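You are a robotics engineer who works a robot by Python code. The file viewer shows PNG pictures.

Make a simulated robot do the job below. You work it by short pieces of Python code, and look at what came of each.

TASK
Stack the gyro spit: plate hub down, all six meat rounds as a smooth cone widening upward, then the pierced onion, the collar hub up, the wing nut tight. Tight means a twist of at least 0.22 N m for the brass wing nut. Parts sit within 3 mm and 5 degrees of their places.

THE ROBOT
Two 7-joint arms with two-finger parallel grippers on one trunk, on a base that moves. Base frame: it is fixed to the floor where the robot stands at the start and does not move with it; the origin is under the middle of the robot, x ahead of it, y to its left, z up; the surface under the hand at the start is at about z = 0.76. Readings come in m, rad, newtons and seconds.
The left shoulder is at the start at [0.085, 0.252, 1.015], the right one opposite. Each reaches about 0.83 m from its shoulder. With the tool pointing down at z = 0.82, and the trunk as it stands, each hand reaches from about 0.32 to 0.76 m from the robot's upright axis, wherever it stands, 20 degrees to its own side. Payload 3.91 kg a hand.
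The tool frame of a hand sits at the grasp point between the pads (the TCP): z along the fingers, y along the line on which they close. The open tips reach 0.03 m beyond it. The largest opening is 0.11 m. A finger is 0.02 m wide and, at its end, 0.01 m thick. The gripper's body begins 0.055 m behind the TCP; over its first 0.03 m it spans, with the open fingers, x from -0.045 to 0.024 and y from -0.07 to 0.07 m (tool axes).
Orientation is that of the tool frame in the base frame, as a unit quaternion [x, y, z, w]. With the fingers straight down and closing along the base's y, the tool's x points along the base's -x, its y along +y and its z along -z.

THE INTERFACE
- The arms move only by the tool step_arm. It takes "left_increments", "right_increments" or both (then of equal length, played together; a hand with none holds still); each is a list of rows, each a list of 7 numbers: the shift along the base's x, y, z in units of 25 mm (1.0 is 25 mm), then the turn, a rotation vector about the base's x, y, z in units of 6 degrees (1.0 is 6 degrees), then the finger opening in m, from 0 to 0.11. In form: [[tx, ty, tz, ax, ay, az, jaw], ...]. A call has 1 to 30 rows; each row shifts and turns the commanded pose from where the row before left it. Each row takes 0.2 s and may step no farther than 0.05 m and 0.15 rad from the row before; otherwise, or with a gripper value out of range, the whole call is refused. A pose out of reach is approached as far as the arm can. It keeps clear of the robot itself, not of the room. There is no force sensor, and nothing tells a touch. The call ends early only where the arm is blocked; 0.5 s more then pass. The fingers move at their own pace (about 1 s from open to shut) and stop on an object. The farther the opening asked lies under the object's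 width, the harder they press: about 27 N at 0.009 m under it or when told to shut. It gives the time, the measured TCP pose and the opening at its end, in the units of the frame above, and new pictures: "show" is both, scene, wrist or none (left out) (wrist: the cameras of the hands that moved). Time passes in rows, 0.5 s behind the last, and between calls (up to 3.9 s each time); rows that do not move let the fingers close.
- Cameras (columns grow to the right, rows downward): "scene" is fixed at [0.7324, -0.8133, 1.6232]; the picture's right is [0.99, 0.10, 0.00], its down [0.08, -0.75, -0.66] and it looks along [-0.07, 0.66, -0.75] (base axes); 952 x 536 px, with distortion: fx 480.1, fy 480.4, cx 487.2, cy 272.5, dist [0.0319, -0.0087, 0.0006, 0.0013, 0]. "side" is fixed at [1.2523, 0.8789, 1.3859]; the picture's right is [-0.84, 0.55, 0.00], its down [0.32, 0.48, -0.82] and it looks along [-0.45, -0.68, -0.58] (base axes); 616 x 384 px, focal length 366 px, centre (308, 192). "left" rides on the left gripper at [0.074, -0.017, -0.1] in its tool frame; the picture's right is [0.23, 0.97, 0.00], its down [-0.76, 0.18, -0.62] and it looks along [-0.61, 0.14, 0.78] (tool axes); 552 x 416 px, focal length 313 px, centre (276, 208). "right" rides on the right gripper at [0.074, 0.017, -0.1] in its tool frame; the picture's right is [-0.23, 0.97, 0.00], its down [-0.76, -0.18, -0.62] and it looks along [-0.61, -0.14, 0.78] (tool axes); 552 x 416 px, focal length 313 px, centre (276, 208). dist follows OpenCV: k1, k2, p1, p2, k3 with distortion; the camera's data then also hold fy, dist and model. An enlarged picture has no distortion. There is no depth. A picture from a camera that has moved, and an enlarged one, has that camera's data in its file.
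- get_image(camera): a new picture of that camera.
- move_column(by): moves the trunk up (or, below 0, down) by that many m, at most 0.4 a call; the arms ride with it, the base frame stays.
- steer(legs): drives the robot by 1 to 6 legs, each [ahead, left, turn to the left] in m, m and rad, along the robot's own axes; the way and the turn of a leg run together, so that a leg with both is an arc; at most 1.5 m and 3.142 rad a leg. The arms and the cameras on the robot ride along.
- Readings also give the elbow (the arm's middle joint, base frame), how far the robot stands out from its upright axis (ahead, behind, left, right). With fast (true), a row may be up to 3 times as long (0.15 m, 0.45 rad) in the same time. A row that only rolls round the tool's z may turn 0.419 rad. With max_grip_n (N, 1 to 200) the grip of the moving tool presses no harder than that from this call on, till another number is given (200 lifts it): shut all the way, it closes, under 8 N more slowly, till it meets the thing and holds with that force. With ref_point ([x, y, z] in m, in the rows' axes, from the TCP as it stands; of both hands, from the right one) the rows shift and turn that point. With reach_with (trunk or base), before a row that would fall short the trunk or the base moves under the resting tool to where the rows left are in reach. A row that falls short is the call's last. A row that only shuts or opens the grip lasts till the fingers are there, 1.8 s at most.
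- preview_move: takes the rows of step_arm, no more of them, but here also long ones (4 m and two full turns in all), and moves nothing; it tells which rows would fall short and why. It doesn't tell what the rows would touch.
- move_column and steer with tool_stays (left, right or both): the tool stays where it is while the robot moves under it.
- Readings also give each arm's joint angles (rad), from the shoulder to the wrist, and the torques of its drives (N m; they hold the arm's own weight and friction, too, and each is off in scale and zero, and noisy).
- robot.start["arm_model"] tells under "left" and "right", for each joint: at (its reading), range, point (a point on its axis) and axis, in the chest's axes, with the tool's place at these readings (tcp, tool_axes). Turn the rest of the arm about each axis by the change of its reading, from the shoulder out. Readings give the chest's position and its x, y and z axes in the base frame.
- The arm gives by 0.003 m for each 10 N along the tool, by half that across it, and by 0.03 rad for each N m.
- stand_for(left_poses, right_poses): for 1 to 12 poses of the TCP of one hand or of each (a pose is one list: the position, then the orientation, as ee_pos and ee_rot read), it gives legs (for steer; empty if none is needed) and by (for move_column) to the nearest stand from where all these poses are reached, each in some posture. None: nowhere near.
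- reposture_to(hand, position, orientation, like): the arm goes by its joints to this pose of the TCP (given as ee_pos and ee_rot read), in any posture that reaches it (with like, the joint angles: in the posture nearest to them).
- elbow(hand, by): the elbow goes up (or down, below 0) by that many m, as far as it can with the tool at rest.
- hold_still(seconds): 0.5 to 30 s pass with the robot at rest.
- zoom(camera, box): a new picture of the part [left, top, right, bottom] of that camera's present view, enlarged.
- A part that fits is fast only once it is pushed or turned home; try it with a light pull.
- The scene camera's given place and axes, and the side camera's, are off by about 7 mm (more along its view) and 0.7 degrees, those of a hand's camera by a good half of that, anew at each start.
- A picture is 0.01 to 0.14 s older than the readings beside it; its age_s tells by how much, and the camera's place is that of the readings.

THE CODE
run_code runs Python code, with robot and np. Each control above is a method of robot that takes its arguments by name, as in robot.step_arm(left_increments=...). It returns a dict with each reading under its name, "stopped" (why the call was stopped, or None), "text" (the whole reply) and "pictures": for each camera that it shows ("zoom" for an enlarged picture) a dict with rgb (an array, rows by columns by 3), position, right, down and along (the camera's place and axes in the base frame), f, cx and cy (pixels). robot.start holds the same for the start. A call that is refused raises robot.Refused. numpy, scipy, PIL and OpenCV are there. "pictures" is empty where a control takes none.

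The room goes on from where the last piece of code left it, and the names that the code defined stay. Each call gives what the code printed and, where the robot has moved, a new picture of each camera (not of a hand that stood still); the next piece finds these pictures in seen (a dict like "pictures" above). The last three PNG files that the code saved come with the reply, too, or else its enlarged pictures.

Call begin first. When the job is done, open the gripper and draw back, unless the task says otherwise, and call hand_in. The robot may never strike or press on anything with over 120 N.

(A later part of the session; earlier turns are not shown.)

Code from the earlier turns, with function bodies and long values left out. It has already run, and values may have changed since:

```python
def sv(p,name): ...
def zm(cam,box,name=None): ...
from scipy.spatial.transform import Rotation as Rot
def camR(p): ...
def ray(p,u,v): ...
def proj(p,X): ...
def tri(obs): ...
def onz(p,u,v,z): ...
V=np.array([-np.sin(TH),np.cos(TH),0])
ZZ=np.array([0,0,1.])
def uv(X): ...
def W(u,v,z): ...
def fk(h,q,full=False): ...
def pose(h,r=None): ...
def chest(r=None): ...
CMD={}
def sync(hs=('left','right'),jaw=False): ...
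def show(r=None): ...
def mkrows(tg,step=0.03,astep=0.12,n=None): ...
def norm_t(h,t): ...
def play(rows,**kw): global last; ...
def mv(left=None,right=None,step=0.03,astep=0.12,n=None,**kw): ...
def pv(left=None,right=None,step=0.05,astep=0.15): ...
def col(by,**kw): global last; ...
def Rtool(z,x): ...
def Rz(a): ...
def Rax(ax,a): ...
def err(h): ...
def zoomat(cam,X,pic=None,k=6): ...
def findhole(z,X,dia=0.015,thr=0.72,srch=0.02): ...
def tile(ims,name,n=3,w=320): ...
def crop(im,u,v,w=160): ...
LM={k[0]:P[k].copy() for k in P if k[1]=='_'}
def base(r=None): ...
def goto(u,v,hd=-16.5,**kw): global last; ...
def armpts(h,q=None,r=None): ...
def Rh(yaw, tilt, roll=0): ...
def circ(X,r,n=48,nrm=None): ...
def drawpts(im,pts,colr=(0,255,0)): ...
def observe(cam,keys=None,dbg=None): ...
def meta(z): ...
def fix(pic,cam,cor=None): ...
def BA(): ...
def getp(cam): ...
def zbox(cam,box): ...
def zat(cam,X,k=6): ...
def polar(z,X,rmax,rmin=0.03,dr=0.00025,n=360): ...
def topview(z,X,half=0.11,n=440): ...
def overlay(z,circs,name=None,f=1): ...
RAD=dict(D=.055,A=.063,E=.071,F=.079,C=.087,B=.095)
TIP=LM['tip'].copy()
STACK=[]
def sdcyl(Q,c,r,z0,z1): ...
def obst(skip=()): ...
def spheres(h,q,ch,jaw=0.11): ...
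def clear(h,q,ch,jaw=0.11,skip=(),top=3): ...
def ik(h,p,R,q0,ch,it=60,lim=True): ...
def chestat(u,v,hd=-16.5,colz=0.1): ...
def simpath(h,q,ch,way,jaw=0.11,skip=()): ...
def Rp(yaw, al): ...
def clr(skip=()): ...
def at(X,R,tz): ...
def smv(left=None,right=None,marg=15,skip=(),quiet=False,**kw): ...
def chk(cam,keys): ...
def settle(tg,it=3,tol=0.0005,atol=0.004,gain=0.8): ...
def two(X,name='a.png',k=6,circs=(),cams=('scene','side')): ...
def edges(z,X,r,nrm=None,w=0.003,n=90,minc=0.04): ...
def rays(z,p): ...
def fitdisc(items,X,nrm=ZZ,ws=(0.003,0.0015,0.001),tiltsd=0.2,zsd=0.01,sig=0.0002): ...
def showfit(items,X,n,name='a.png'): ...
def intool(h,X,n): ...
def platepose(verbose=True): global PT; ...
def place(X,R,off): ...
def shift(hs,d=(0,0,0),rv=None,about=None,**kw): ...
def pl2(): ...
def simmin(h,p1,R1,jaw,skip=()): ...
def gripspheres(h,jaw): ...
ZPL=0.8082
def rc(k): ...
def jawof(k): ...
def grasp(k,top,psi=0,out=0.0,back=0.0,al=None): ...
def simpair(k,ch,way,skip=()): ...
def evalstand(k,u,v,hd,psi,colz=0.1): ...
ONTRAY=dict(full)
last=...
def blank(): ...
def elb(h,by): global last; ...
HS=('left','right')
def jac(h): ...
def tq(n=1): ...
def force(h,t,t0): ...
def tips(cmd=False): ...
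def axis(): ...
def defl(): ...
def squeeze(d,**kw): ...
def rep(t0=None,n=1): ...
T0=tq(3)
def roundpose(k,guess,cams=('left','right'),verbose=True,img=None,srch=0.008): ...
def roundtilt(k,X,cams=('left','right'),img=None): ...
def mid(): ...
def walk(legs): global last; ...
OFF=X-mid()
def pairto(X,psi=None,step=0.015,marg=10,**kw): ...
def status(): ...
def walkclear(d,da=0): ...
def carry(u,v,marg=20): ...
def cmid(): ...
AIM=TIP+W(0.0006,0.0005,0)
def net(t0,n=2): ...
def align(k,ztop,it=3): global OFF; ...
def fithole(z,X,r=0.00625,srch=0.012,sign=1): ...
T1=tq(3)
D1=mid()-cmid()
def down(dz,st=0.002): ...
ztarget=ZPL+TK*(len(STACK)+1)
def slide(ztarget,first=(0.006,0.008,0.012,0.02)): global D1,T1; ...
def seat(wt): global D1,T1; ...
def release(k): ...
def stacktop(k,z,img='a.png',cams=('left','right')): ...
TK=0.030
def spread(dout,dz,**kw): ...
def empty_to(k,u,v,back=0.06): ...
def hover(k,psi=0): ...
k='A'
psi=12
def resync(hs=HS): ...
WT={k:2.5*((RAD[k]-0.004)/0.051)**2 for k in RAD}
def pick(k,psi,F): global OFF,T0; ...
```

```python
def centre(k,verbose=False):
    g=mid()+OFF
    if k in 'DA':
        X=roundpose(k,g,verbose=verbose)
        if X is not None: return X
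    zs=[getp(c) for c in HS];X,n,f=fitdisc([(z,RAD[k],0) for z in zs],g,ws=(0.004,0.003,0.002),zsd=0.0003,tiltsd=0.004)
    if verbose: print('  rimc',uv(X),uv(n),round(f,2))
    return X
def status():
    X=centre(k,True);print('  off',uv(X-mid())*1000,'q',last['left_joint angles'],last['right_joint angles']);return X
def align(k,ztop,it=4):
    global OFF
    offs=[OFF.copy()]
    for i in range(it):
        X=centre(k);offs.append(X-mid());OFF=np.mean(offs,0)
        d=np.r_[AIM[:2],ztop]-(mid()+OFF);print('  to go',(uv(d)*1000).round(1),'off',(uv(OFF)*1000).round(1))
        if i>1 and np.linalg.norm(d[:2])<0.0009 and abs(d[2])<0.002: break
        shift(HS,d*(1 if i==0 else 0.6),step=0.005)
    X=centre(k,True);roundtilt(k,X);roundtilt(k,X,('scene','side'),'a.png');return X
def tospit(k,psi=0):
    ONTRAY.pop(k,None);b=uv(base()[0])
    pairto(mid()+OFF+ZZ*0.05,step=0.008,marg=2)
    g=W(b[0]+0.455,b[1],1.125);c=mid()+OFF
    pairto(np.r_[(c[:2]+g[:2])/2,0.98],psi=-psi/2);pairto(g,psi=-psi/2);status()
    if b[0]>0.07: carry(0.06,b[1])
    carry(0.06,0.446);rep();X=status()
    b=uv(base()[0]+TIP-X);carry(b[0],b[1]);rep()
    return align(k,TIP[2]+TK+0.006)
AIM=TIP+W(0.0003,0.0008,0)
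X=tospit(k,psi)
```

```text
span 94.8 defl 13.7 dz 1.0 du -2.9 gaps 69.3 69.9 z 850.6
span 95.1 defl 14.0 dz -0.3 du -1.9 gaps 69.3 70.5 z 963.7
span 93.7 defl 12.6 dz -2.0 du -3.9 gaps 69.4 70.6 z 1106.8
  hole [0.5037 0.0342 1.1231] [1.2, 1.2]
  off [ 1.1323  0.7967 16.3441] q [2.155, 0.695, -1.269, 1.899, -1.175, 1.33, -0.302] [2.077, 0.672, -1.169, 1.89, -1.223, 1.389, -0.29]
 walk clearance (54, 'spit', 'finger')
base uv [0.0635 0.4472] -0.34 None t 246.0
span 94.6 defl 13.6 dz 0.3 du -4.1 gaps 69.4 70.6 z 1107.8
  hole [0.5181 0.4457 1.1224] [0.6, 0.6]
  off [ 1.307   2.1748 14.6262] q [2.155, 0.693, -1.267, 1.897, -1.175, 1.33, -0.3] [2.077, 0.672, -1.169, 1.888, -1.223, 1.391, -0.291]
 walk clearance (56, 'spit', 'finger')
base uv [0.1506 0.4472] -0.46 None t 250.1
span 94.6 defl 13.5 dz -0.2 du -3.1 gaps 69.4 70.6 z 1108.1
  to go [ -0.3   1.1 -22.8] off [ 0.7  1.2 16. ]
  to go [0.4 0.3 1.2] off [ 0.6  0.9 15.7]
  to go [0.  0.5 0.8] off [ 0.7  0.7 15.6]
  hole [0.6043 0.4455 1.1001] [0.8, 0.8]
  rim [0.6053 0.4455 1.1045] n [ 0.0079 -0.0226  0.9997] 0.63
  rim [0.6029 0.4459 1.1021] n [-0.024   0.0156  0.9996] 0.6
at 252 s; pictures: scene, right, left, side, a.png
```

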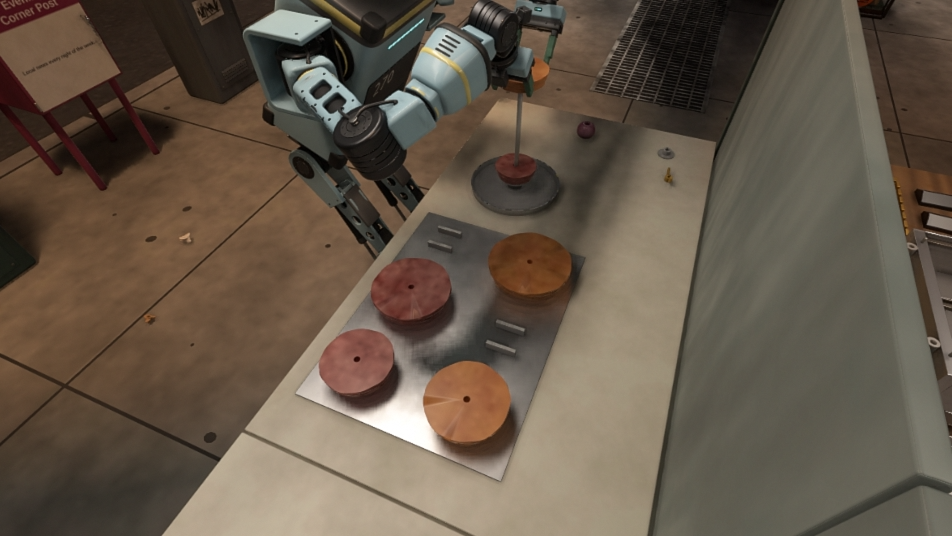

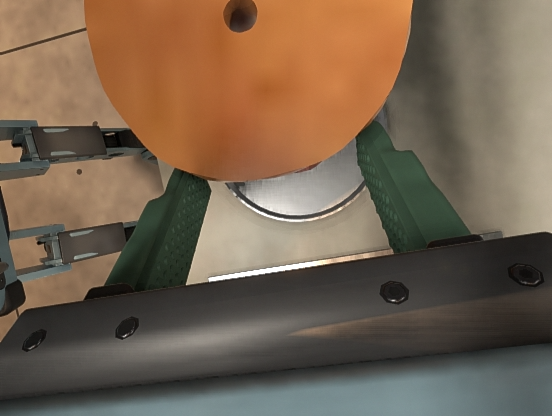

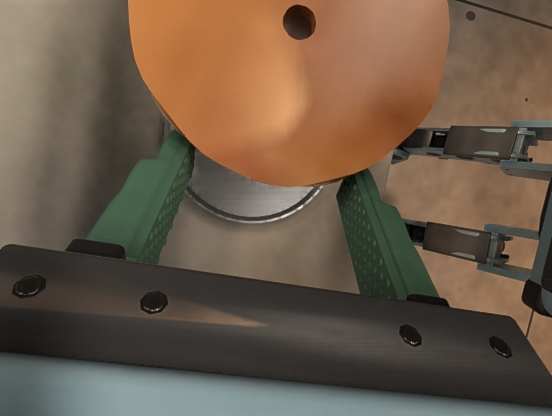

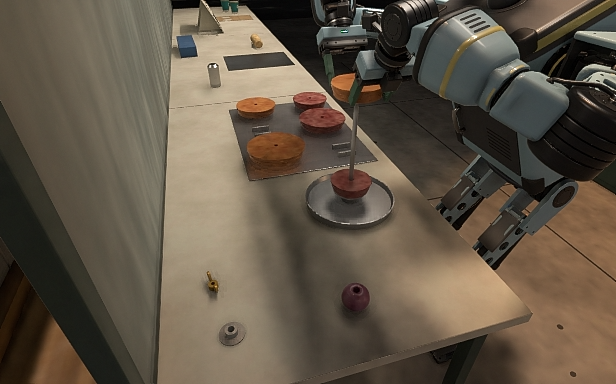

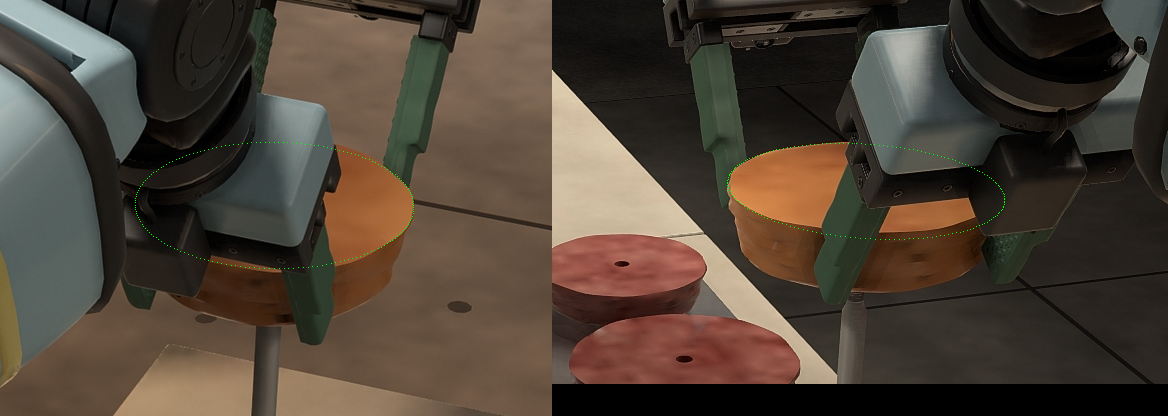

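```python
def thread(k):
    global T1,D1
    T1=tq(3);D1=mid()-cmid()
    for dz in(0.006,0.003,0.003,0.004,0.005):
        F,dd=down(dz)
        if F[2]<-4.5: print('pressing on the tip');shift(HS,ZZ*0.008,step=0.003);return False
    return True
def finish(k):
    zt=ZPL+TK*(len(STACK)+1)
    if not slide(zt): return
    if not seat(WT[k]): print('not seated');return
    release(k);spread(0.03,max(0.03,1.0-zt-0.05));stacktop(k,zt,cams=('scene','side'));print('expected',zt)
if thread(k): finish(k)
```

```text
top 1.0957 xy [0.  0.6] F [-0.5 -0.6 -0.4] dev [-0.3  0.3  1.1] defl 12.4
top 1.0916 xy [0.6 0.6] F [-0.8  0.3  0.4] dev [ 0.3  0.3 -0. ] defl 12.2
top 1.0889 xy [0.7 1. ] F [-0.6  0.4  0.1] dev [0.4 0.7 0.3] defl 11.6
top 1.0848 xy [0.1 0.5] F [-0.8  0.3 -0.2] dev [-0.1  0.2  0.2] defl 13.7
top 1.0798 xy [ 0.6 -0.6] F [-1.3  0.4 -0.1] dev [ 0.3 -0.9  0.2] defl 12.9
top 1.0730 xy [0.3 0.2] F [-2.1  0.7  0.4] dev [ 0.  -0.  -0.6] defl 12.7
top 1.0662 xy [1.3 0.5] F [-3.1 -1.8  0.2] dev [1.  0.2 0.6] defl 14.5
top 1.0532 xy [1.  1.1] F [-3.7 -1.6 -0.5] dev [ 0.7  0.8 -0.4] defl 12.8
top 1.0350 xy [0.8 1.1] F [-7.  -5.1 -1.1] dev [0.5 0.8 1.4] defl 12.8
top 1.0044 xy [0.7 0.7] F [-1.5  1.9  0.8] dev [0.4 0.4 0.8] defl 13.2
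top 0.9729 xy [1.3 0.7] F [0.3 1.1 0.9] dev [ 1.   0.4 -0.7] defl 12.6
top 0.9438 xy [1.  0.4] F [-2.4  0.8 -0.6] dev [0.7 0.1 0.2] defl 10.8
top 0.9135 xy [0.6 1.3] F [-2.3 -1.8  0.7] dev [ 0.3  1.  -0.1] defl 12.9
top 0.8837 xy [1.3 0.9] F [-0.8  0.7  0.6] dev [1.  0.6 0.1] defl 13.7
top 0.8760 xy [1.1 0.6] F [-0.3  0.1  0.1] dev [ 0.8  0.3 -0.1] defl 12.4
top 0.8721 xy [1.2 0.4] F [ 0.2  0.8 -0.6] dev [ 0.1 -0.1  0.1] defl 13.0
top 0.8705 xy [1.  0.9] F [-0.3 -0.6 -0.4] dev [-0.1  0.3  0.5] defl 13.4
top 0.8677 xy [1.2 0.1] F [-0.  -0.2 -0.9] dev [ 0.1 -0.5 -0.3] defl 12.7
top 0.8659 xy [0.5 1. ] F [-1.1  1.4 -0. ] dev [-0.7  0.4 -0.1] defl 13.1
top 0.8656 xy [0.  0.5] F [-1.1 -0.3 -3.1] dev [-1.1 -0.1  1.5] defl 11.3
top 0.8636 xy [1.  1.5] F [-2.6  0.4 -6.1] dev [-0.1  0.9  1.6] defl 11.8
  top [0.6035 0.4456 0.8679] n [-0.0035 -0.0024  1.    ] 0.84
expected 0.8682000000000001
at 287 s; pictures: scene, right, left, side, a.png
```

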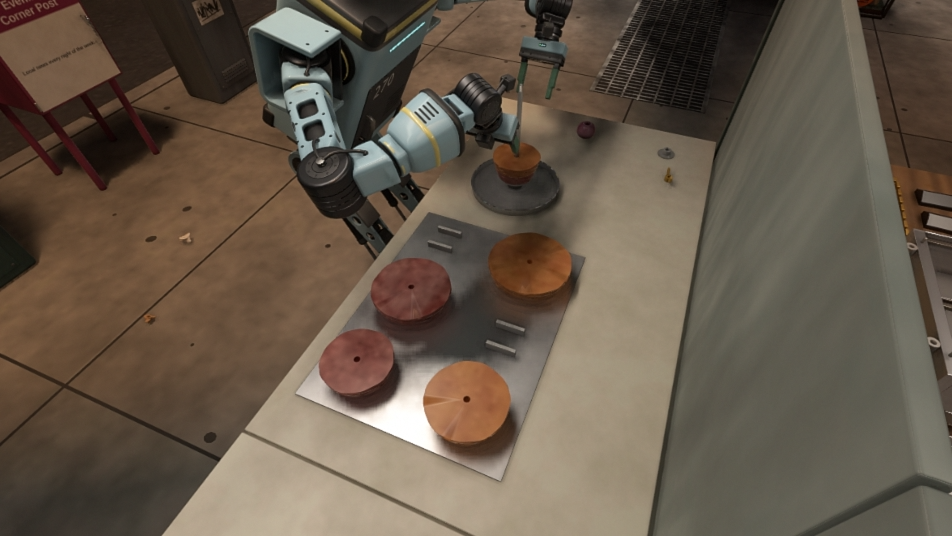

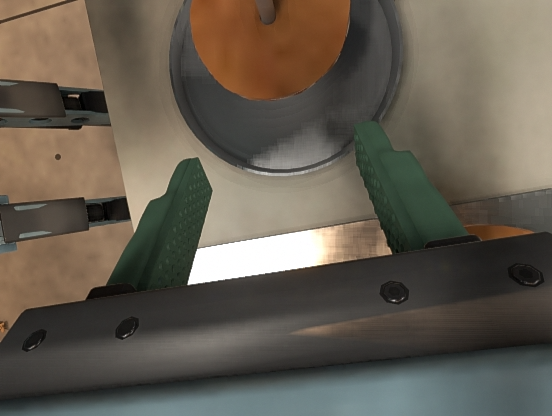

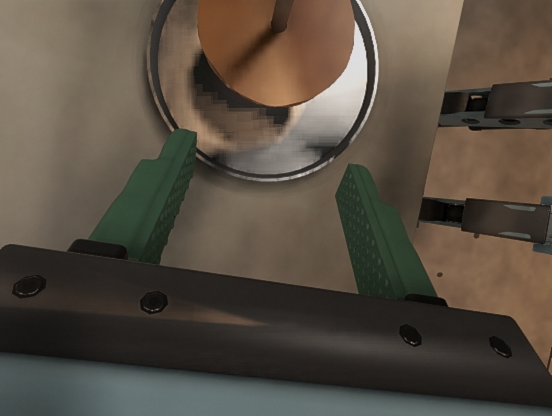

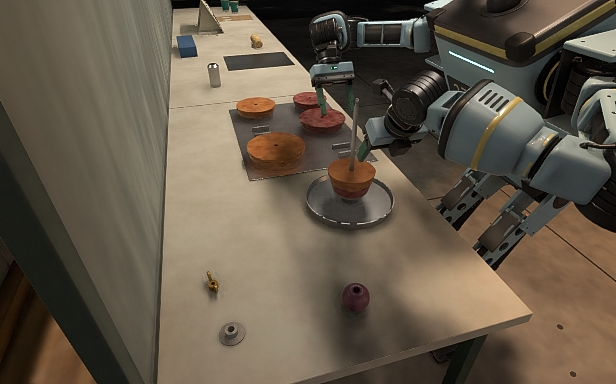

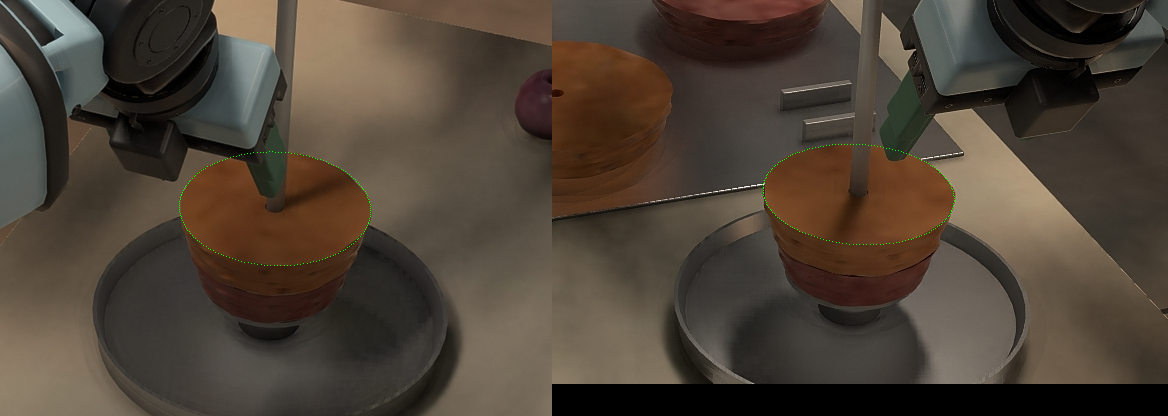

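```python
def scenehole(g,cam='scene'):
    z=zat(cam,g);b=fithole(z,g,r=0.0065,srch=0.006)
    if b['frac']>0.9 and 0.85<b['k']<1.12: return onz(z,*b['uv'],g[2])
def pick(k,psi,F,al=None):
    global T0,OFF
    C=LM[k]+W(0.0,0,-0.001)
    smv(**grasp(k,C+ZZ*0.035,psi,out=0.014),skip=(k,),step=0.015,marg=10,quiet=True)
    smv(**grasp(k,C,psi,out=0.012),skip=(k,),step=0.008,marg=2)
    mv(**grasp(k,C,psi,out=0.005),step=0.003)
    T0=tq(3);rep(T0)
    for i in range(13):
        squeeze(0.002);t=tq(2);f=(abs(force('left',t,T0)[:2]@uv(axis())[:2])+abs(force('right',t,T0)[:2]@uv(axis())[:2]))/2
        if f>F-1.5: break
    rep(T0,2);print('  model span %.1f'%(2000*np.sqrt(rc(k)**2-(jawof(k)/2)**2)))
    OFF=np.r_[0,0,0.811-mid()[2]];offs=[]
    def meas():
        X=centre(k);S=scenehole(mid()+OFF+ZZ*0.001);print('  rim off',uv(X-mid())*1000,'scene hole off',None if S is None else uv(S-mid())*1000);offs.append(X-mid());return X
    meas()
    shift(HS,ZZ*0.008,step=0.002);rep(T0,2)
    X=meas();roundtilt(k,X,img='a.png');OFF=np.mean(offs,0)
k='E';psi=0
empty_to(k,0.05,-0.19,0.05)
smv(**grasp(k,W(0.51,-0.2,1.0),psi,out=0.016,back=0.03),skip=(k,),step=0.03,quiet=True)
resync();X=hover(k,psi)
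if X is None or np.linalg.norm(X-LM[k])<0.004: pick(k,psi,16)
```

```text
walk clearance (97, 'spit', 'finger')
base uv [0.0462 0.4483] -0.17 None t 289.5
 walk clearance (61, 'spit', 'finger')
base uv [ 0.0479 -0.2011] -0.92 None t 295.4
left [ 0.5187 -0.1048  0.92  ] [1.4 0.6 0.2] [-0.1  0.2  0.8] [1.78, 0.813, -1.417, 1.944, -1.468, 1.052, -0.511] [(79, 'C', 'finger'), (132, 'table', 'finger'), (150, 'F', 'finger')]
right [ 0.517  -0.3306  0.918 ] [-0.8 -0.7 -1.8] [0.8 2.  2.8] [1.67, 0.846, -1.278, 1.929, -1.461, 1.147, -0.609] [(130, 'table', 'finger'), (153, 'F', 'finger'), (215, 'table', 'elbow')]
  hole [ 0.5185 -0.2184  0.8123] [1.6, 1.6]
  moved [ 0.9405 -0.7186  0.5294]
left [ 0.5187 -0.1264  0.8146] [1.2 0.2 0.4] [-1.5 -0.1  3.9] [1.625, 0.721, -1.518, 1.822, -1.618, 0.89, -0.565] [(11, 'C', 'finger'), (28, 'table', 'finger'), (99, 'C', 'wrist')]
right [ 0.5167 -0.3091  0.8137] [-1.1 -0.4 -0.5] [ 0.6  0.1 -0.8] [1.525, 0.759, -1.386, 1.812, -1.604, 0.981, -0.681] [(26, 'table', 'finger'), (118, 'F', 'finger'), (151, 'table', 'wrist')]
span 119.4 defl 1.1 dz 2.1 du 0.2 gaps 77.3 77.8 z 794.4 FL [-0.   0.3 -0.1] FR [-0.2 -0.2  0.1]
span 105.6 defl 15.3 dz 1.7 du -2.5 gaps 78.7 78.6 z 793.3 FL [  2.7 -19.3  -0.4] FR [-1.  18.2  0.7]
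  model span 108.3
  rim off [ 0.4389  0.7443 17.6373] scene hole off [-0.8184  0.5937 18.732 ]
span 106.2 defl 15.9 dz -1.7 du -1.1 gaps 78.7 78.7 z 801.1 FL [  2.4 -17.    2.1] FR [-2.  16.4  2.6]
  rim off [ 0.6318  0.8179 18.4837] scene hole off [ 0.2339  0.069  18.732 ]
  rim [ 0.519  -0.2166  0.8217] n [-0.0351  0.0803  0.9962] 0.72
at 313 s; pictures: scene, right, left, side, a.png
```

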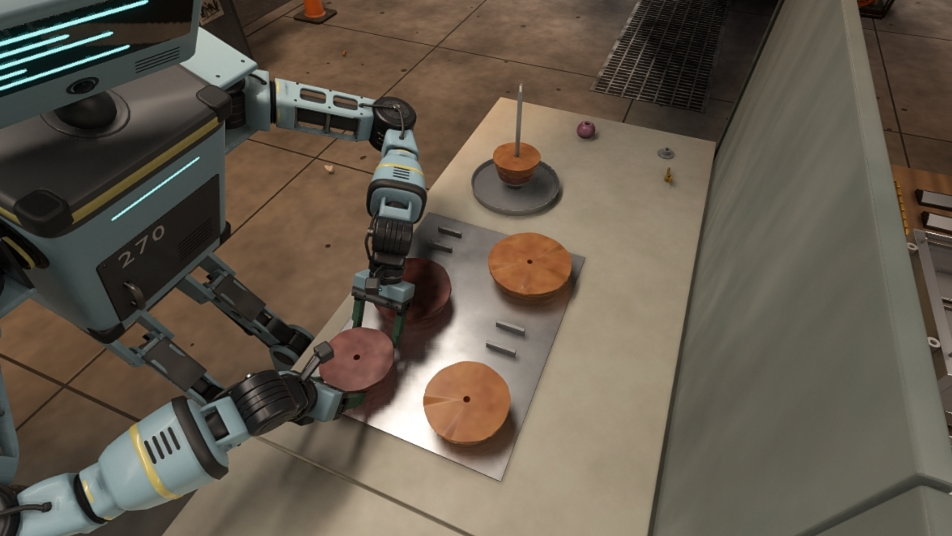

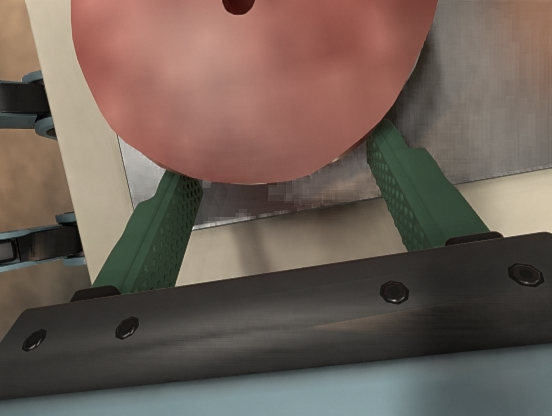

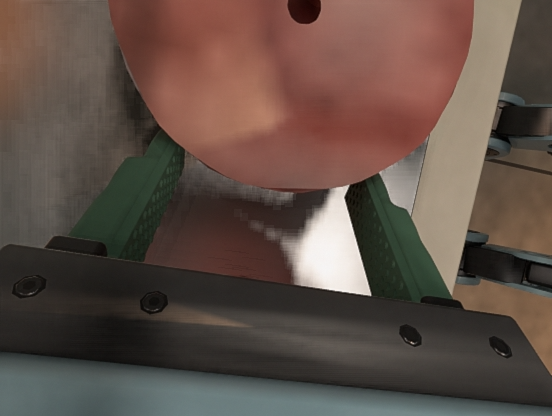

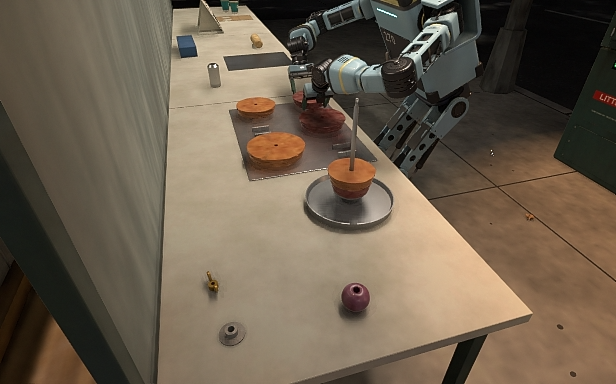

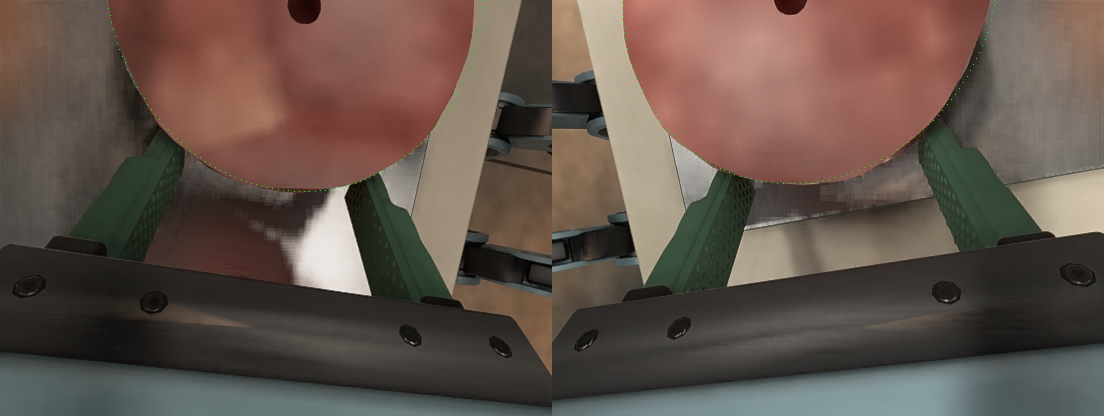

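```python
def align(k,ztop,it=4):
    global OFF
    offs=[OFF.copy()]
    for i in range(it):
        X=centre(k);offs.append(X-mid());OFF=np.mean(offs,0)
        d=np.r_[AIM[:2],ztop]-(mid()+OFF);print('  to go',(uv(d)*1000).round(1),'off',(uv(OFF)*1000).round(1))
        if i>1 and np.linalg.norm(d[:2])<0.0009 and abs(d[2])<0.002: break
        shift(HS,d*(1 if i==0 else 0.6),step=0.005)
    X=centre(k,True);roundtilt(k,X,('scene','side'),'a.png');rep();return X
AIM=TIP+W(0.0003,0.0005,0)
X=tospit(k,psi)
```

```text
span 106.0 defl 15.7 dz 0.3 du -1.5 gaps 78.6 78.8 z 849.6
span 105.9 defl 15.6 dz 2.3 du -1.8 gaps 78.6 78.7 z 963.6
span 105.2 defl 14.9 dz 0.1 du -1.7 gaps 78.7 78.8 z 1107.3
  rimc [ 0.5023 -0.2018  1.1242] [-0.0009  0.001   1.    ] 0.79
  off [-0.6336  0.0946 16.8486] q [2.147, 0.705, -1.227, 1.89, -1.171, 1.37, -0.309] [2.065, 0.656, -1.121, 1.874, -1.234, 1.442, -0.288]
 walk clearance (49, 'spit', 'finger')
base uv [0.0558 0.4423] -1.2 None t 339.5
span 106.8 defl 16.5 dz 1.5 du -0.9 gaps 78.7 79.2 z 1107.0
  rimc [0.5173 0.4382 1.1243] [-0.0015  0.0006  1.    ] 0.85
  off [ 0.805  -0.5535 17.2867] q [2.147, 0.705, -1.225, 1.89, -1.171, 1.37, -0.309] [2.065, 0.656, -1.121, 1.874, -1.234, 1.442, -0.286]
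 walk clearance (59, 'spit', 'finger')
base uv [0.1456 0.4481] -1.32 None t 343.1
span 106.8 defl 16.5 dz -0.0 du -1.7 gaps 78.7 79.2 z 1108.0
  to go [  0.9  -0.7 -24.7] off [ 0.7  0.4 18. ]
  to go [-0.3  0.1  0.9] off [ 0.5  0.2 18.1]
  to go [0.2 0.  0.6] off [ 0.4  0.4 18. ]
  rimc [0.6037 0.4468 1.1006] [-0.0032  0.0004  1.    ] 0.64
  rim [0.6029 0.4455 1.1015] n [0.0017 0.0219 0.9998] 0.63
span 104.9 defl 14.6 dz -1.3 du -1.0 gaps 78.7 79.2 z 1082.7
at 345 s; pictures: scene, right, left, side, a.png
```

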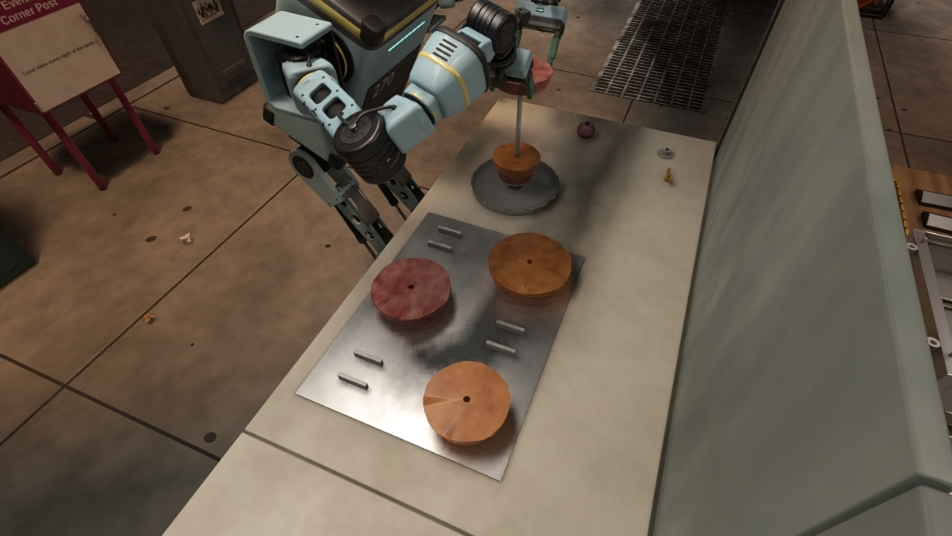

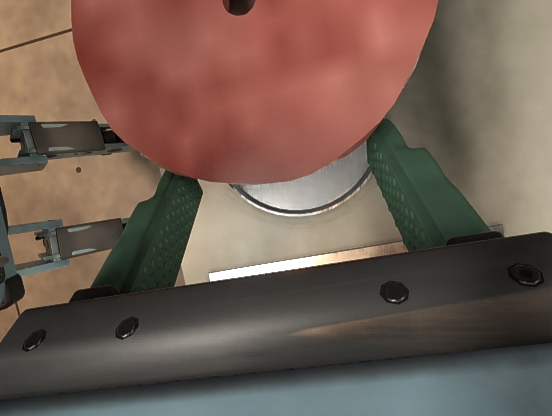

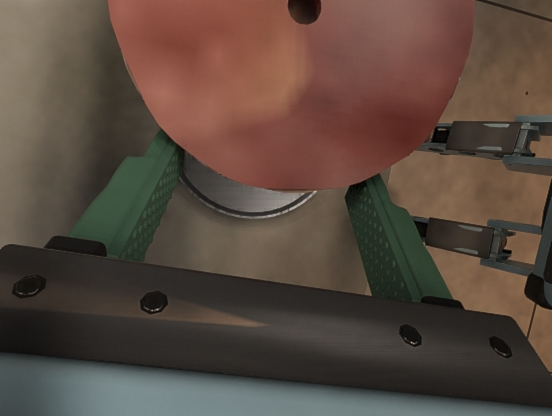

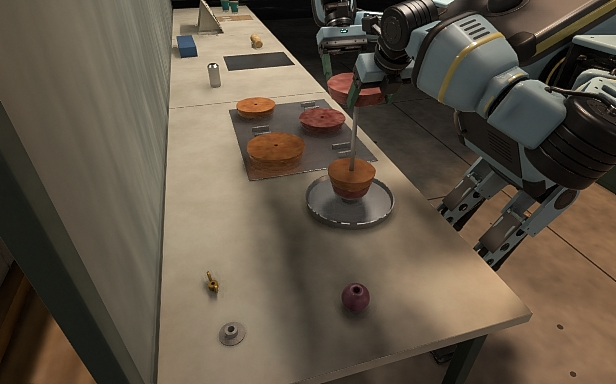

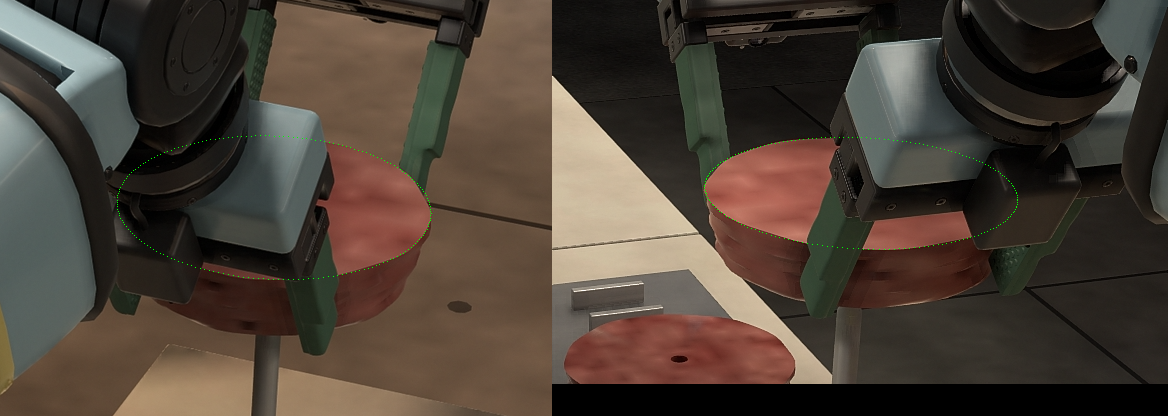

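```python
shift(HS,(0,0,0),np.cross(V*0.014+ZZ,ZZ),mid())
if thread(k): finish(k)
```

```text
top 1.0947 xy [-0.4  0.5] F [ 0.2 -0.9 -0.1] dev [-0.1  0.7 -0.3] defl 15.9
top 1.0926 xy [0.5 0.6] F [ 0.  -0.3 -0.6] dev [0.9 0.8 0.5] defl 15.5
top 1.0892 xy [0.  0.5] F [-0.7 -0.5 -0.1] dev [0.4 0.7 0.1] defl 15.3
top 1.0857 xy [-0.2 -0.4] F [-0.6 -0.9 -0.4] dev [ 0.1 -0.2  0.6] defl 14.8
top 1.0798 xy [-0.2  0.4] F [-1.4 -1.1 -0.2] dev [ 0.2  0.6 -0.2] defl 14.3
top 1.0738 xy [-0.2  0.6] F [-1.7  0.  -0.2] dev [ 0.1  0.7 -0.3] defl 16.3
top 1.0653 xy [0.6 1. ] F [-3.4 -1.6 -0.6] dev [ 0.9  1.1 -0.8] defl 16.2
top 1.0540 xy [0.6 2.2] F [-3.2 -0.2  0.7] dev [ 0.4  1.7 -0.1] defl 14.7
top 1.0340 xy [1.  1.9] F [-4.7  0.6  1.3] dev [ 0.5  0.4 -0.1] defl 14.7
top 1.0029 xy [0.9 2.1] F [-2.8  0.6  0.5] dev [ 0.5  0.6 -1.2] defl 16.5
top 0.9745 xy [0.7 0.8] F [-1.6 -0.8  0. ] dev [ 0.3 -0.7  0.4] defl 15.6
top 0.9431 xy [0.9 0.9] F [-2.4  1.5  1.2] dev [ 0.5 -0.6 -1. ] defl 15.9
top 0.9144 xy [0.7 2.1] F [-2.6  1.   0.2] dev [0.2 0.5 0.3] defl 15.3
top 0.9053 xy [0.9 2. ] F [-1.2  1.8 -1. ] dev [ 0.5  0.5 -0.6] defl 14.2
top 0.9010 xy [0.7 1.5] F [ 0.6 -1.7  0.9] dev [-0.2 -0.4 -0.2] defl 15.4
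top 0.8992 xy [0.9 1.4] F [ 0.5 -1.2  0.7] dev [ 0.  -0.6 -0.1] defl 15.5
top 0.8977 xy [0.5 1.6] F [ 0.4 -1.9  1. ] dev [-0.4 -0.4  0.4] defl 15.3
top 0.8971 xy [0.9 1.5] F [ 1.3 -2.9 -5.3] dev [-0.  -0.5  1.8] defl 15.3
  top [0.6031 0.4464 0.898 ] n [-0.005   0.0015  1.    ] 0.76
expected 0.8982
at 378 s; pictures: scene, right, left, side, a.png
```

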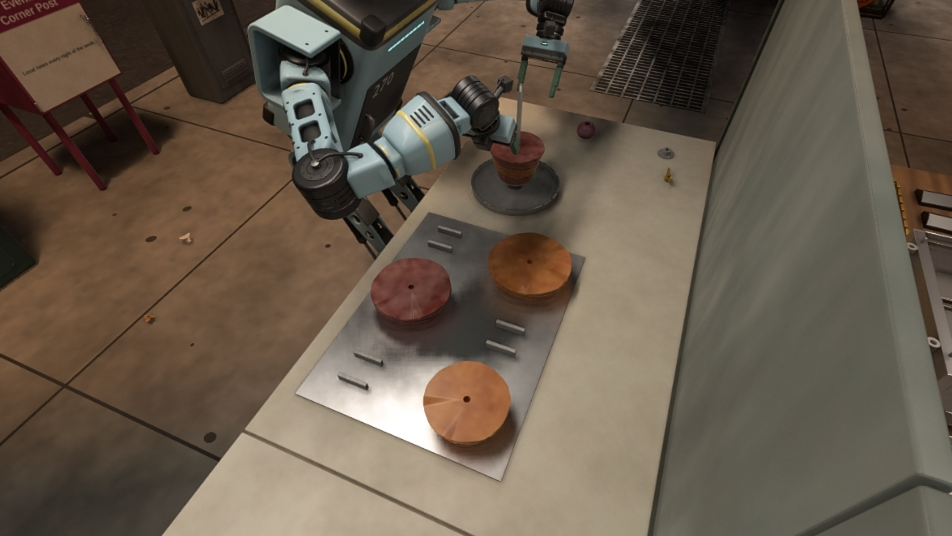

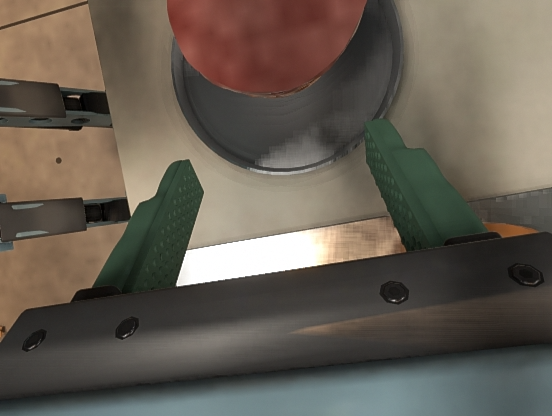

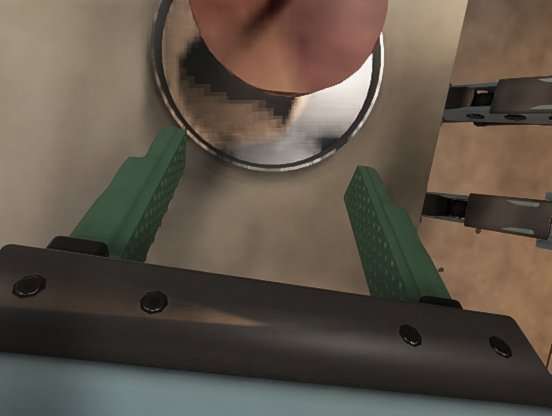

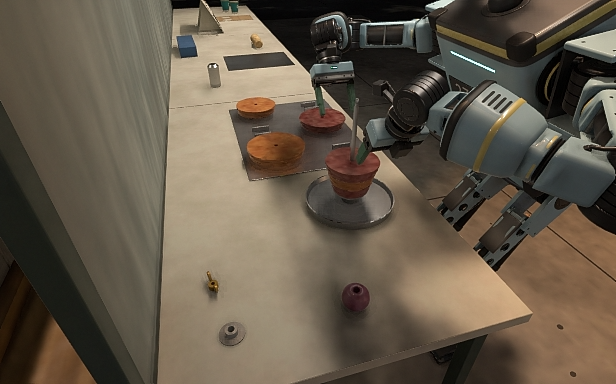

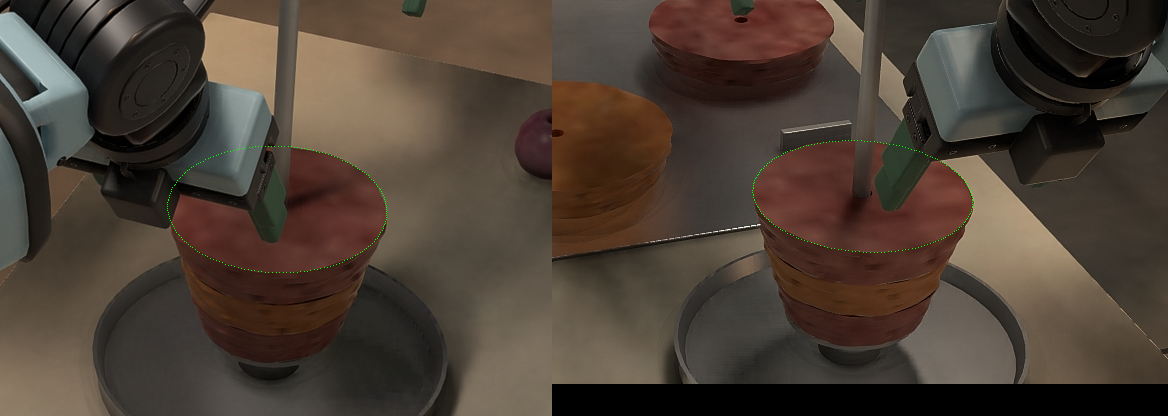

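```python
k='F';psi=0
empty_to(k,0.06,-0.125,0.06);carry(0.172,-0.125)
smv(**grasp(k,W(0.68,-0.18,1.0),psi,out=0.016,back=0.03),skip=(k,),step=0.03,quiet=True)
resync();X=hover(k,psi)
if X is None or np.linalg.norm(X-LM[k])<0.004: pick(k,psi,18)
```

```text
walk clearance (103, 'spit', 'finger')
base uv [0.0578 0.4545] -1.43 None t 381.2
 walk clearance (42, 'spit', 'finger')
base uv [ 0.0639 -0.1373] -1.43 None t 386.7
 walk clearance (88, 'spit', 'elbow')
base uv [ 0.172 -0.124] -1.49 None t 388.5
left [ 0.7504 -0.0971  0.9195] [ 2.3 -2.  -0.4] [ 1.2  2.8 -4.8] [1.817, 0.471, -1.391, 1.429, -1.407, 1.126, -0.691] [(116, 'spit', 'elbow'), (130, 'C', 'finger'), (132, 'sE', 'elbow')]
right [ 0.7475 -0.3318  0.9211] [0.1 0.5 1.2] [ 3.2 -0.2 -0.6] [1.703, 0.75, -1.194, 1.422, -1.321, 1.33, -1.021] [(134, 'table', 'finger'), (212, 'table', 'elbow'), (265, 'C', 'finger')]
  hole [ 0.7481 -0.2144  0.8104] [0.0, 0.0]
  moved [ 0.5215 -0.3443 -1.5576]
left [ 0.746  -0.1176  0.8144] [-1.6 -0.   0.1] [ 1.7  3.2 -3.2] [1.656, 0.38, -1.442, 1.29, -1.487, 0.988, -0.794] [(26, 'table', 'finger'), (70, 'C', 'body'), (84, 'B', 'palm')]
right [ 0.7492 -0.311   0.8157] [ 1.6 -0.4  1.4] [ 3.2 -0.2 -0.6] [1.566, 0.665, -1.267, 1.311, -1.377, 1.162, -1.131] [(29, 'table', 'finger'), (154, 'table', 'wrist'), (230, 'C', 'finger')]
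span 129.1 defl -1.7 dz -2.4 du 0.3 gaps 87.7 88.0 z 796.3 FL [-0.2  0.5  0.6] FR [-0.1 -0.2 -0. ]
span 118.5 defl 15.7 dz -2.6 du -0.2 gaps 88.6 89.3 z 795.3 FL [  1.4 -18.5  -1. ] FR [ 2.3 17.5 -0.7]
  model span 120.8
  rim off [ 1.555   1.9091 17.5078] scene hole off [-0.4164  1.4234 16.7435]
span 119.6 defl 16.8 dz -1.9 du 0.8 gaps 88.8 89.4 z 801.2 FL [  1.4 -17.8   2.5] FR [-0.6 17.3  2.6]
  rim off [ 0.991   1.1571 15.909 ] scene hole off [-0.35    1.1808 16.7435]
  rim [ 0.75   -0.2128  0.8191] n [-0.0311  0.0323  0.999 ] 0.76
at 406 s; pictures: scene, right, left, side, a.png
```

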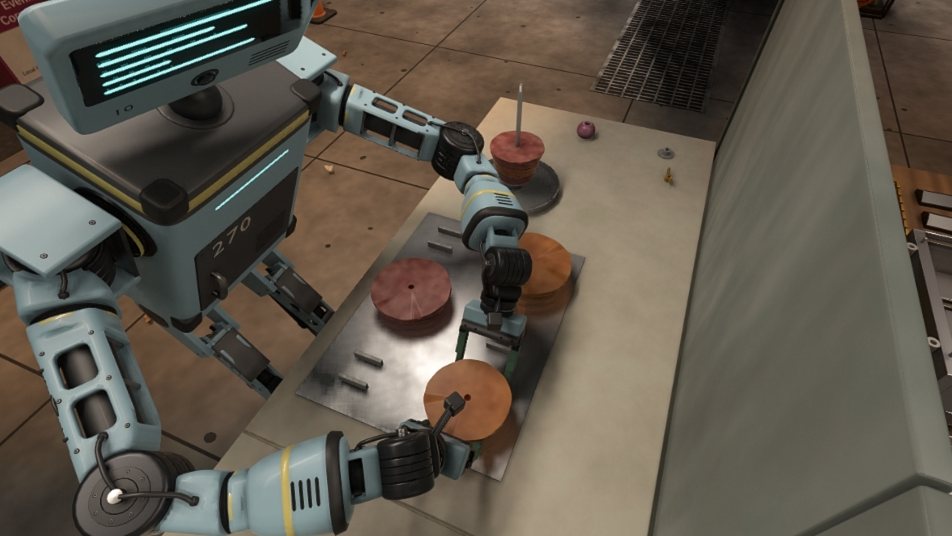

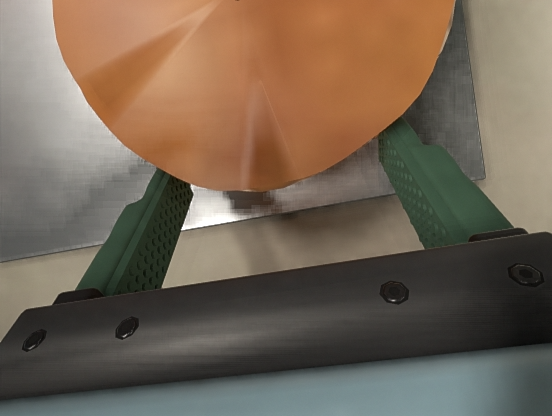

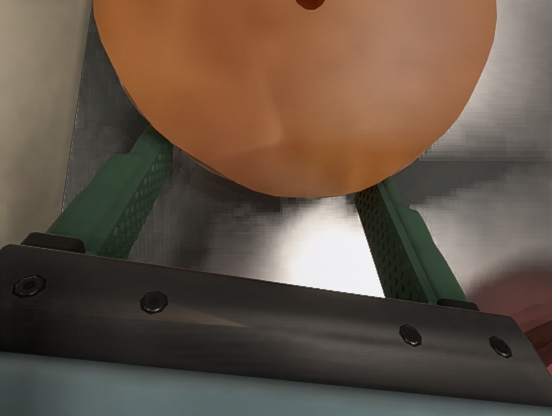

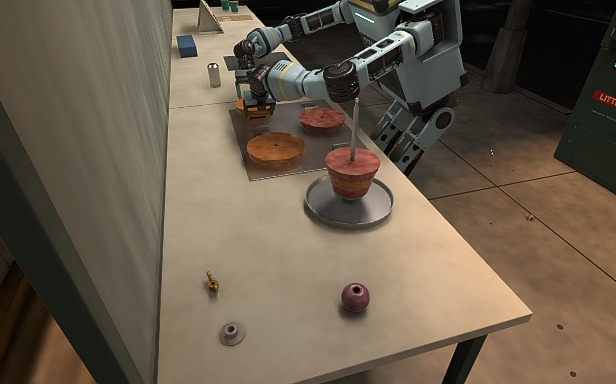

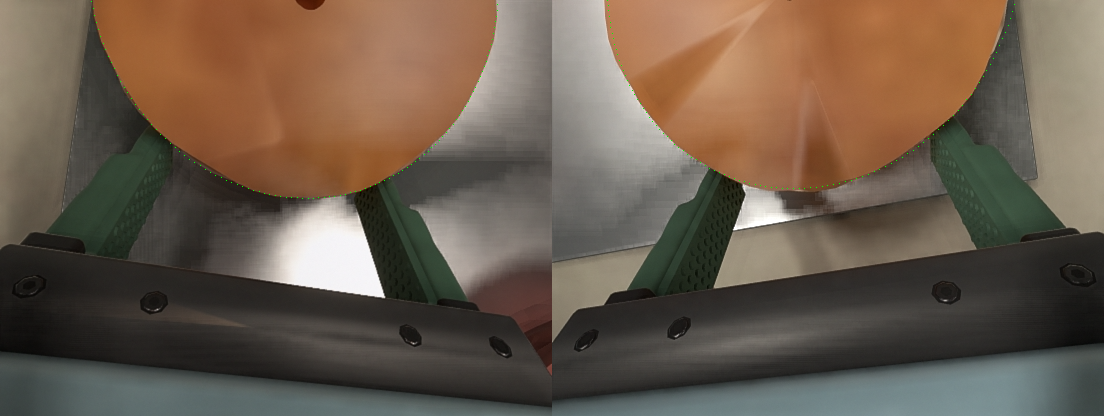

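```python
AIM=TIP+W(0.0012,0.0005,0)
X=tospit(k,psi)
```

```text
span 118.9 defl 16.1 dz -3.7 du 1.2 gaps 88.8 89.6 z 849.8
span 118.6 defl 15.8 dz -1.5 du -0.7 gaps 89.2 89.7 z 963.3
span 119.5 defl 16.7 dz -0.3 du -0.0 gaps 89.3 89.4 z 1109.9
  rimc [ 0.6264 -0.1251  1.1278] [-0.0013  0.0016  1.    ] 0.86
  off [ 1.3834  1.7135 17.9075] q [2.138, 0.735, -1.204, 1.925, -1.183, 1.377, -0.274] [2.058, 0.656, -1.103, 1.873, -1.218, 1.464, -0.304]
 walk clearance (94, 'spit', 'elbow')
base uv [ 0.0601 -0.1215] -1.32 None t 415.1
 walk clearance (47, 'spit', 'finger')
base uv [0.0591 0.4527] -1.72 None t 420.7
span 117.9 defl 15.1 dz -0.7 du -0.1 gaps 89.3 89.4 z 1108.9
  rimc [0.516  0.4444 1.1276] [ 0.0003 -0.0009  1.    ] 0.8
  off [ 1.2395  0.9726 18.7373] q [2.138, 0.733, -1.204, 1.923, -1.182, 1.377, -0.276] [2.059, 0.656, -1.103, 1.873, -1.218, 1.464, -0.304]
 walk clearance (68, 'spit', 'finger')
base uv [0.1481 0.4489] -1.83 None t 422.4
span 120.0 defl 17.2 dz -1.2 du -0.5 gaps 88.8 89.4 z 1109.4
  to go [  3.5  -0.5 -25.8] off [ 0.9  0.8 17.7]
  to go [-0.8 -0.2 -0.4] off [ 1.1  0.6 18.1]
  to go [-0.5 -0.1 -1.1] off [ 1.4  0.7 18.5]
  rimc [0.6064 0.4469 1.1036] [-0.0005  0.0016  1.    ] 0.69
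  rim [0.6037 0.4449 1.1013] n [-0.0008 -0.0109  0.9999] 0.65
span 118.2 defl 15.4 dz -1.9 du -1.1 gaps 88.8 89.5 z 1083.9
at 424 s; pictures: scene, right, left, side, a.png
```

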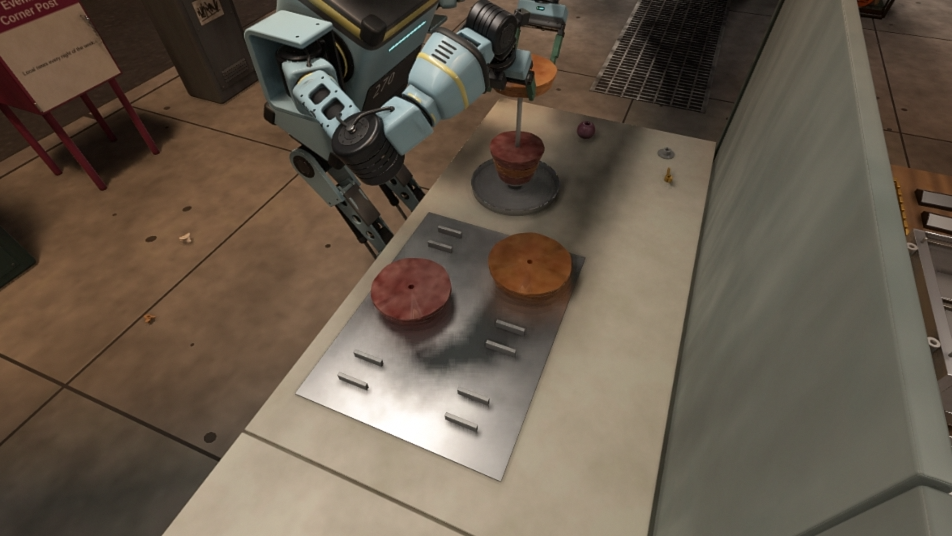

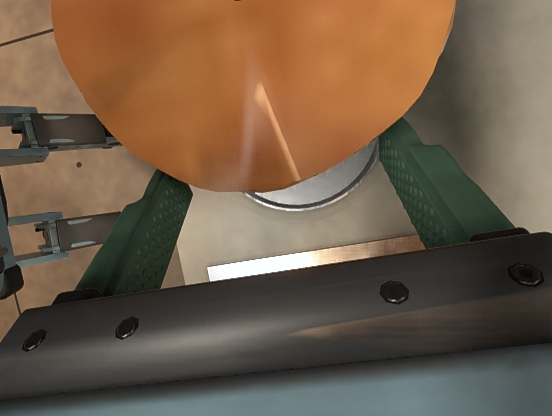

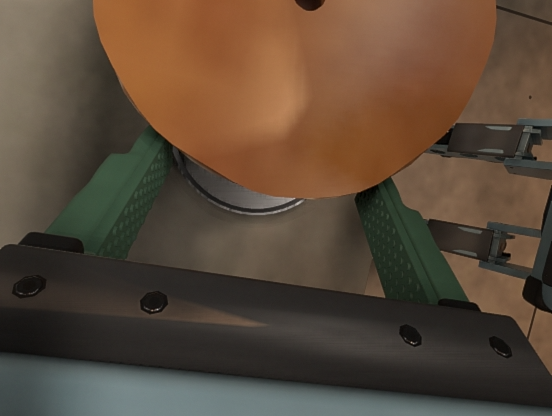

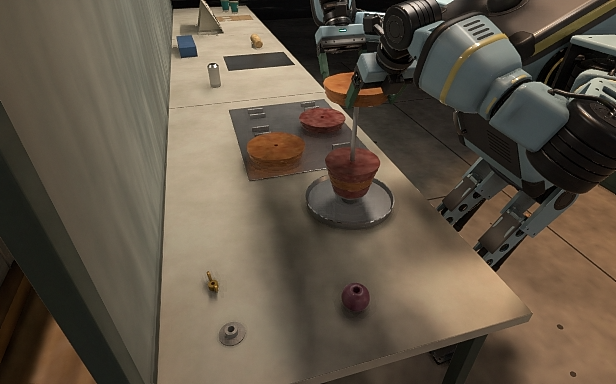

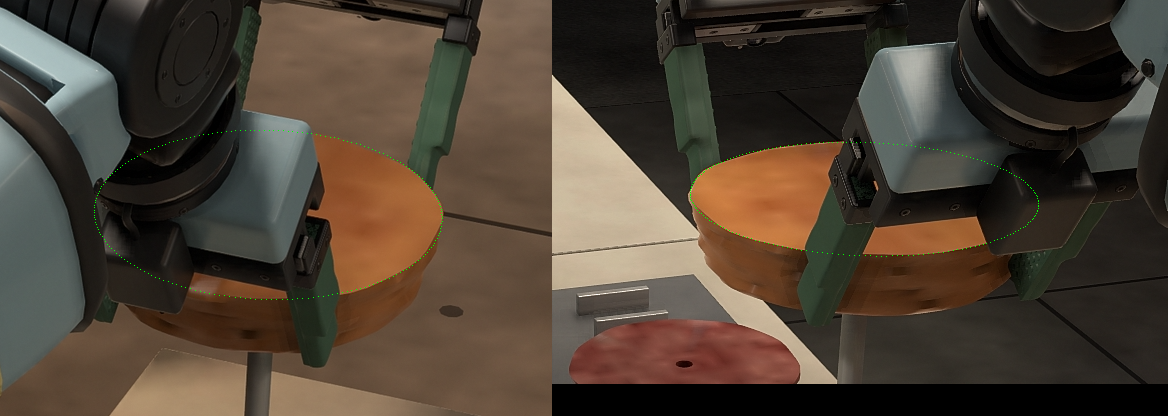

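```python
if thread(k): finish(k)
```

```text
top 1.0961 xy [1.2 0.8] F [-0.3  0.2 -0.5] dev [-0.6  1.1 -0.7] defl 17.6
top 1.0922 xy [1.5 0.5] F [-0.1 -0.8 -0.4] dev [-0.3  0.8 -1.6] defl 14.0
top 1.0903 xy [2.1 0.2] F [-0.3 -0.1 -0.3] dev [ 0.3  0.5 -0.5] defl 13.3
top 1.0860 xy [1.9 0.3] F [-0.5  0.6  0. ] dev [ 0.1  0.6 -0.8] defl 15.7
top 1.0808 xy [0.8 0.1] F [-0.6  0.9  0.1] dev [-0.9  0.3 -1. ] defl 15.5
top 1.0747 xy [1.3 0.1] F [-1.3  0.4  0.3] dev [-0.5  0.3 -1.1] defl 14.4
top 1.0672 xy [2.6 0.4] F [-2.   0.1 -0.2] dev [ 0.8  0.7 -0.6] defl 15.3
top 1.0544 xy [1.4 0.7] F [-3.  -0.4  0.3] dev [-0.4  1.  -1.4] defl 13.7
top 1.0360 xy [0.8 0.4] F [-6.8 -2.2  0.7] dev [-1.   0.6  0.2] defl 14.1
top 1.0050 xy [0.9 0.5] F [-0.2  2.2  2. ] dev [-0.9  0.7 -0.8] defl 13.9
top 0.9748 xy [1.9 0.5] F [-3.  -0.3  0.5] dev [ 0.1  0.7 -1.1] defl 15.0
top 0.9446 xy [0.8 0.8] F [-2.2 -0.3  0.7] dev [-1.   1.  -1.2] defl 14.6
top 0.9347 xy [0.5 0.9] F [ 1.1 -2.  -1.3] dev [-0.7  0.5 -2.5] defl 15.0
top 0.9319 xy [1.3 1.8] F [ 0.4  0.1 -0.8] dev [0.8 0.9 1.2] defl 14.1
top 0.9304 xy [1.7 1.2] F [ 0.   0.3 -0.5] dev [1.3 0.3 1.7] defl 14.8
top 0.9290 xy [1.4 1.7] F [-2.7 -0.6 -4. ] dev [0.9 0.8 2.3] defl 13.3
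top 0.9289 xy [1.4 1.6] F [ -2.5  -0.8 -13.3] dev [0.9 0.7 4.2] defl 13.2
  top [0.6027 0.4459 0.928 ] n [-0.0028  0.0002  1.    ] 0.76
expected 0.9282
at 454 s; pictures: scene, right, left, side, a.png
```

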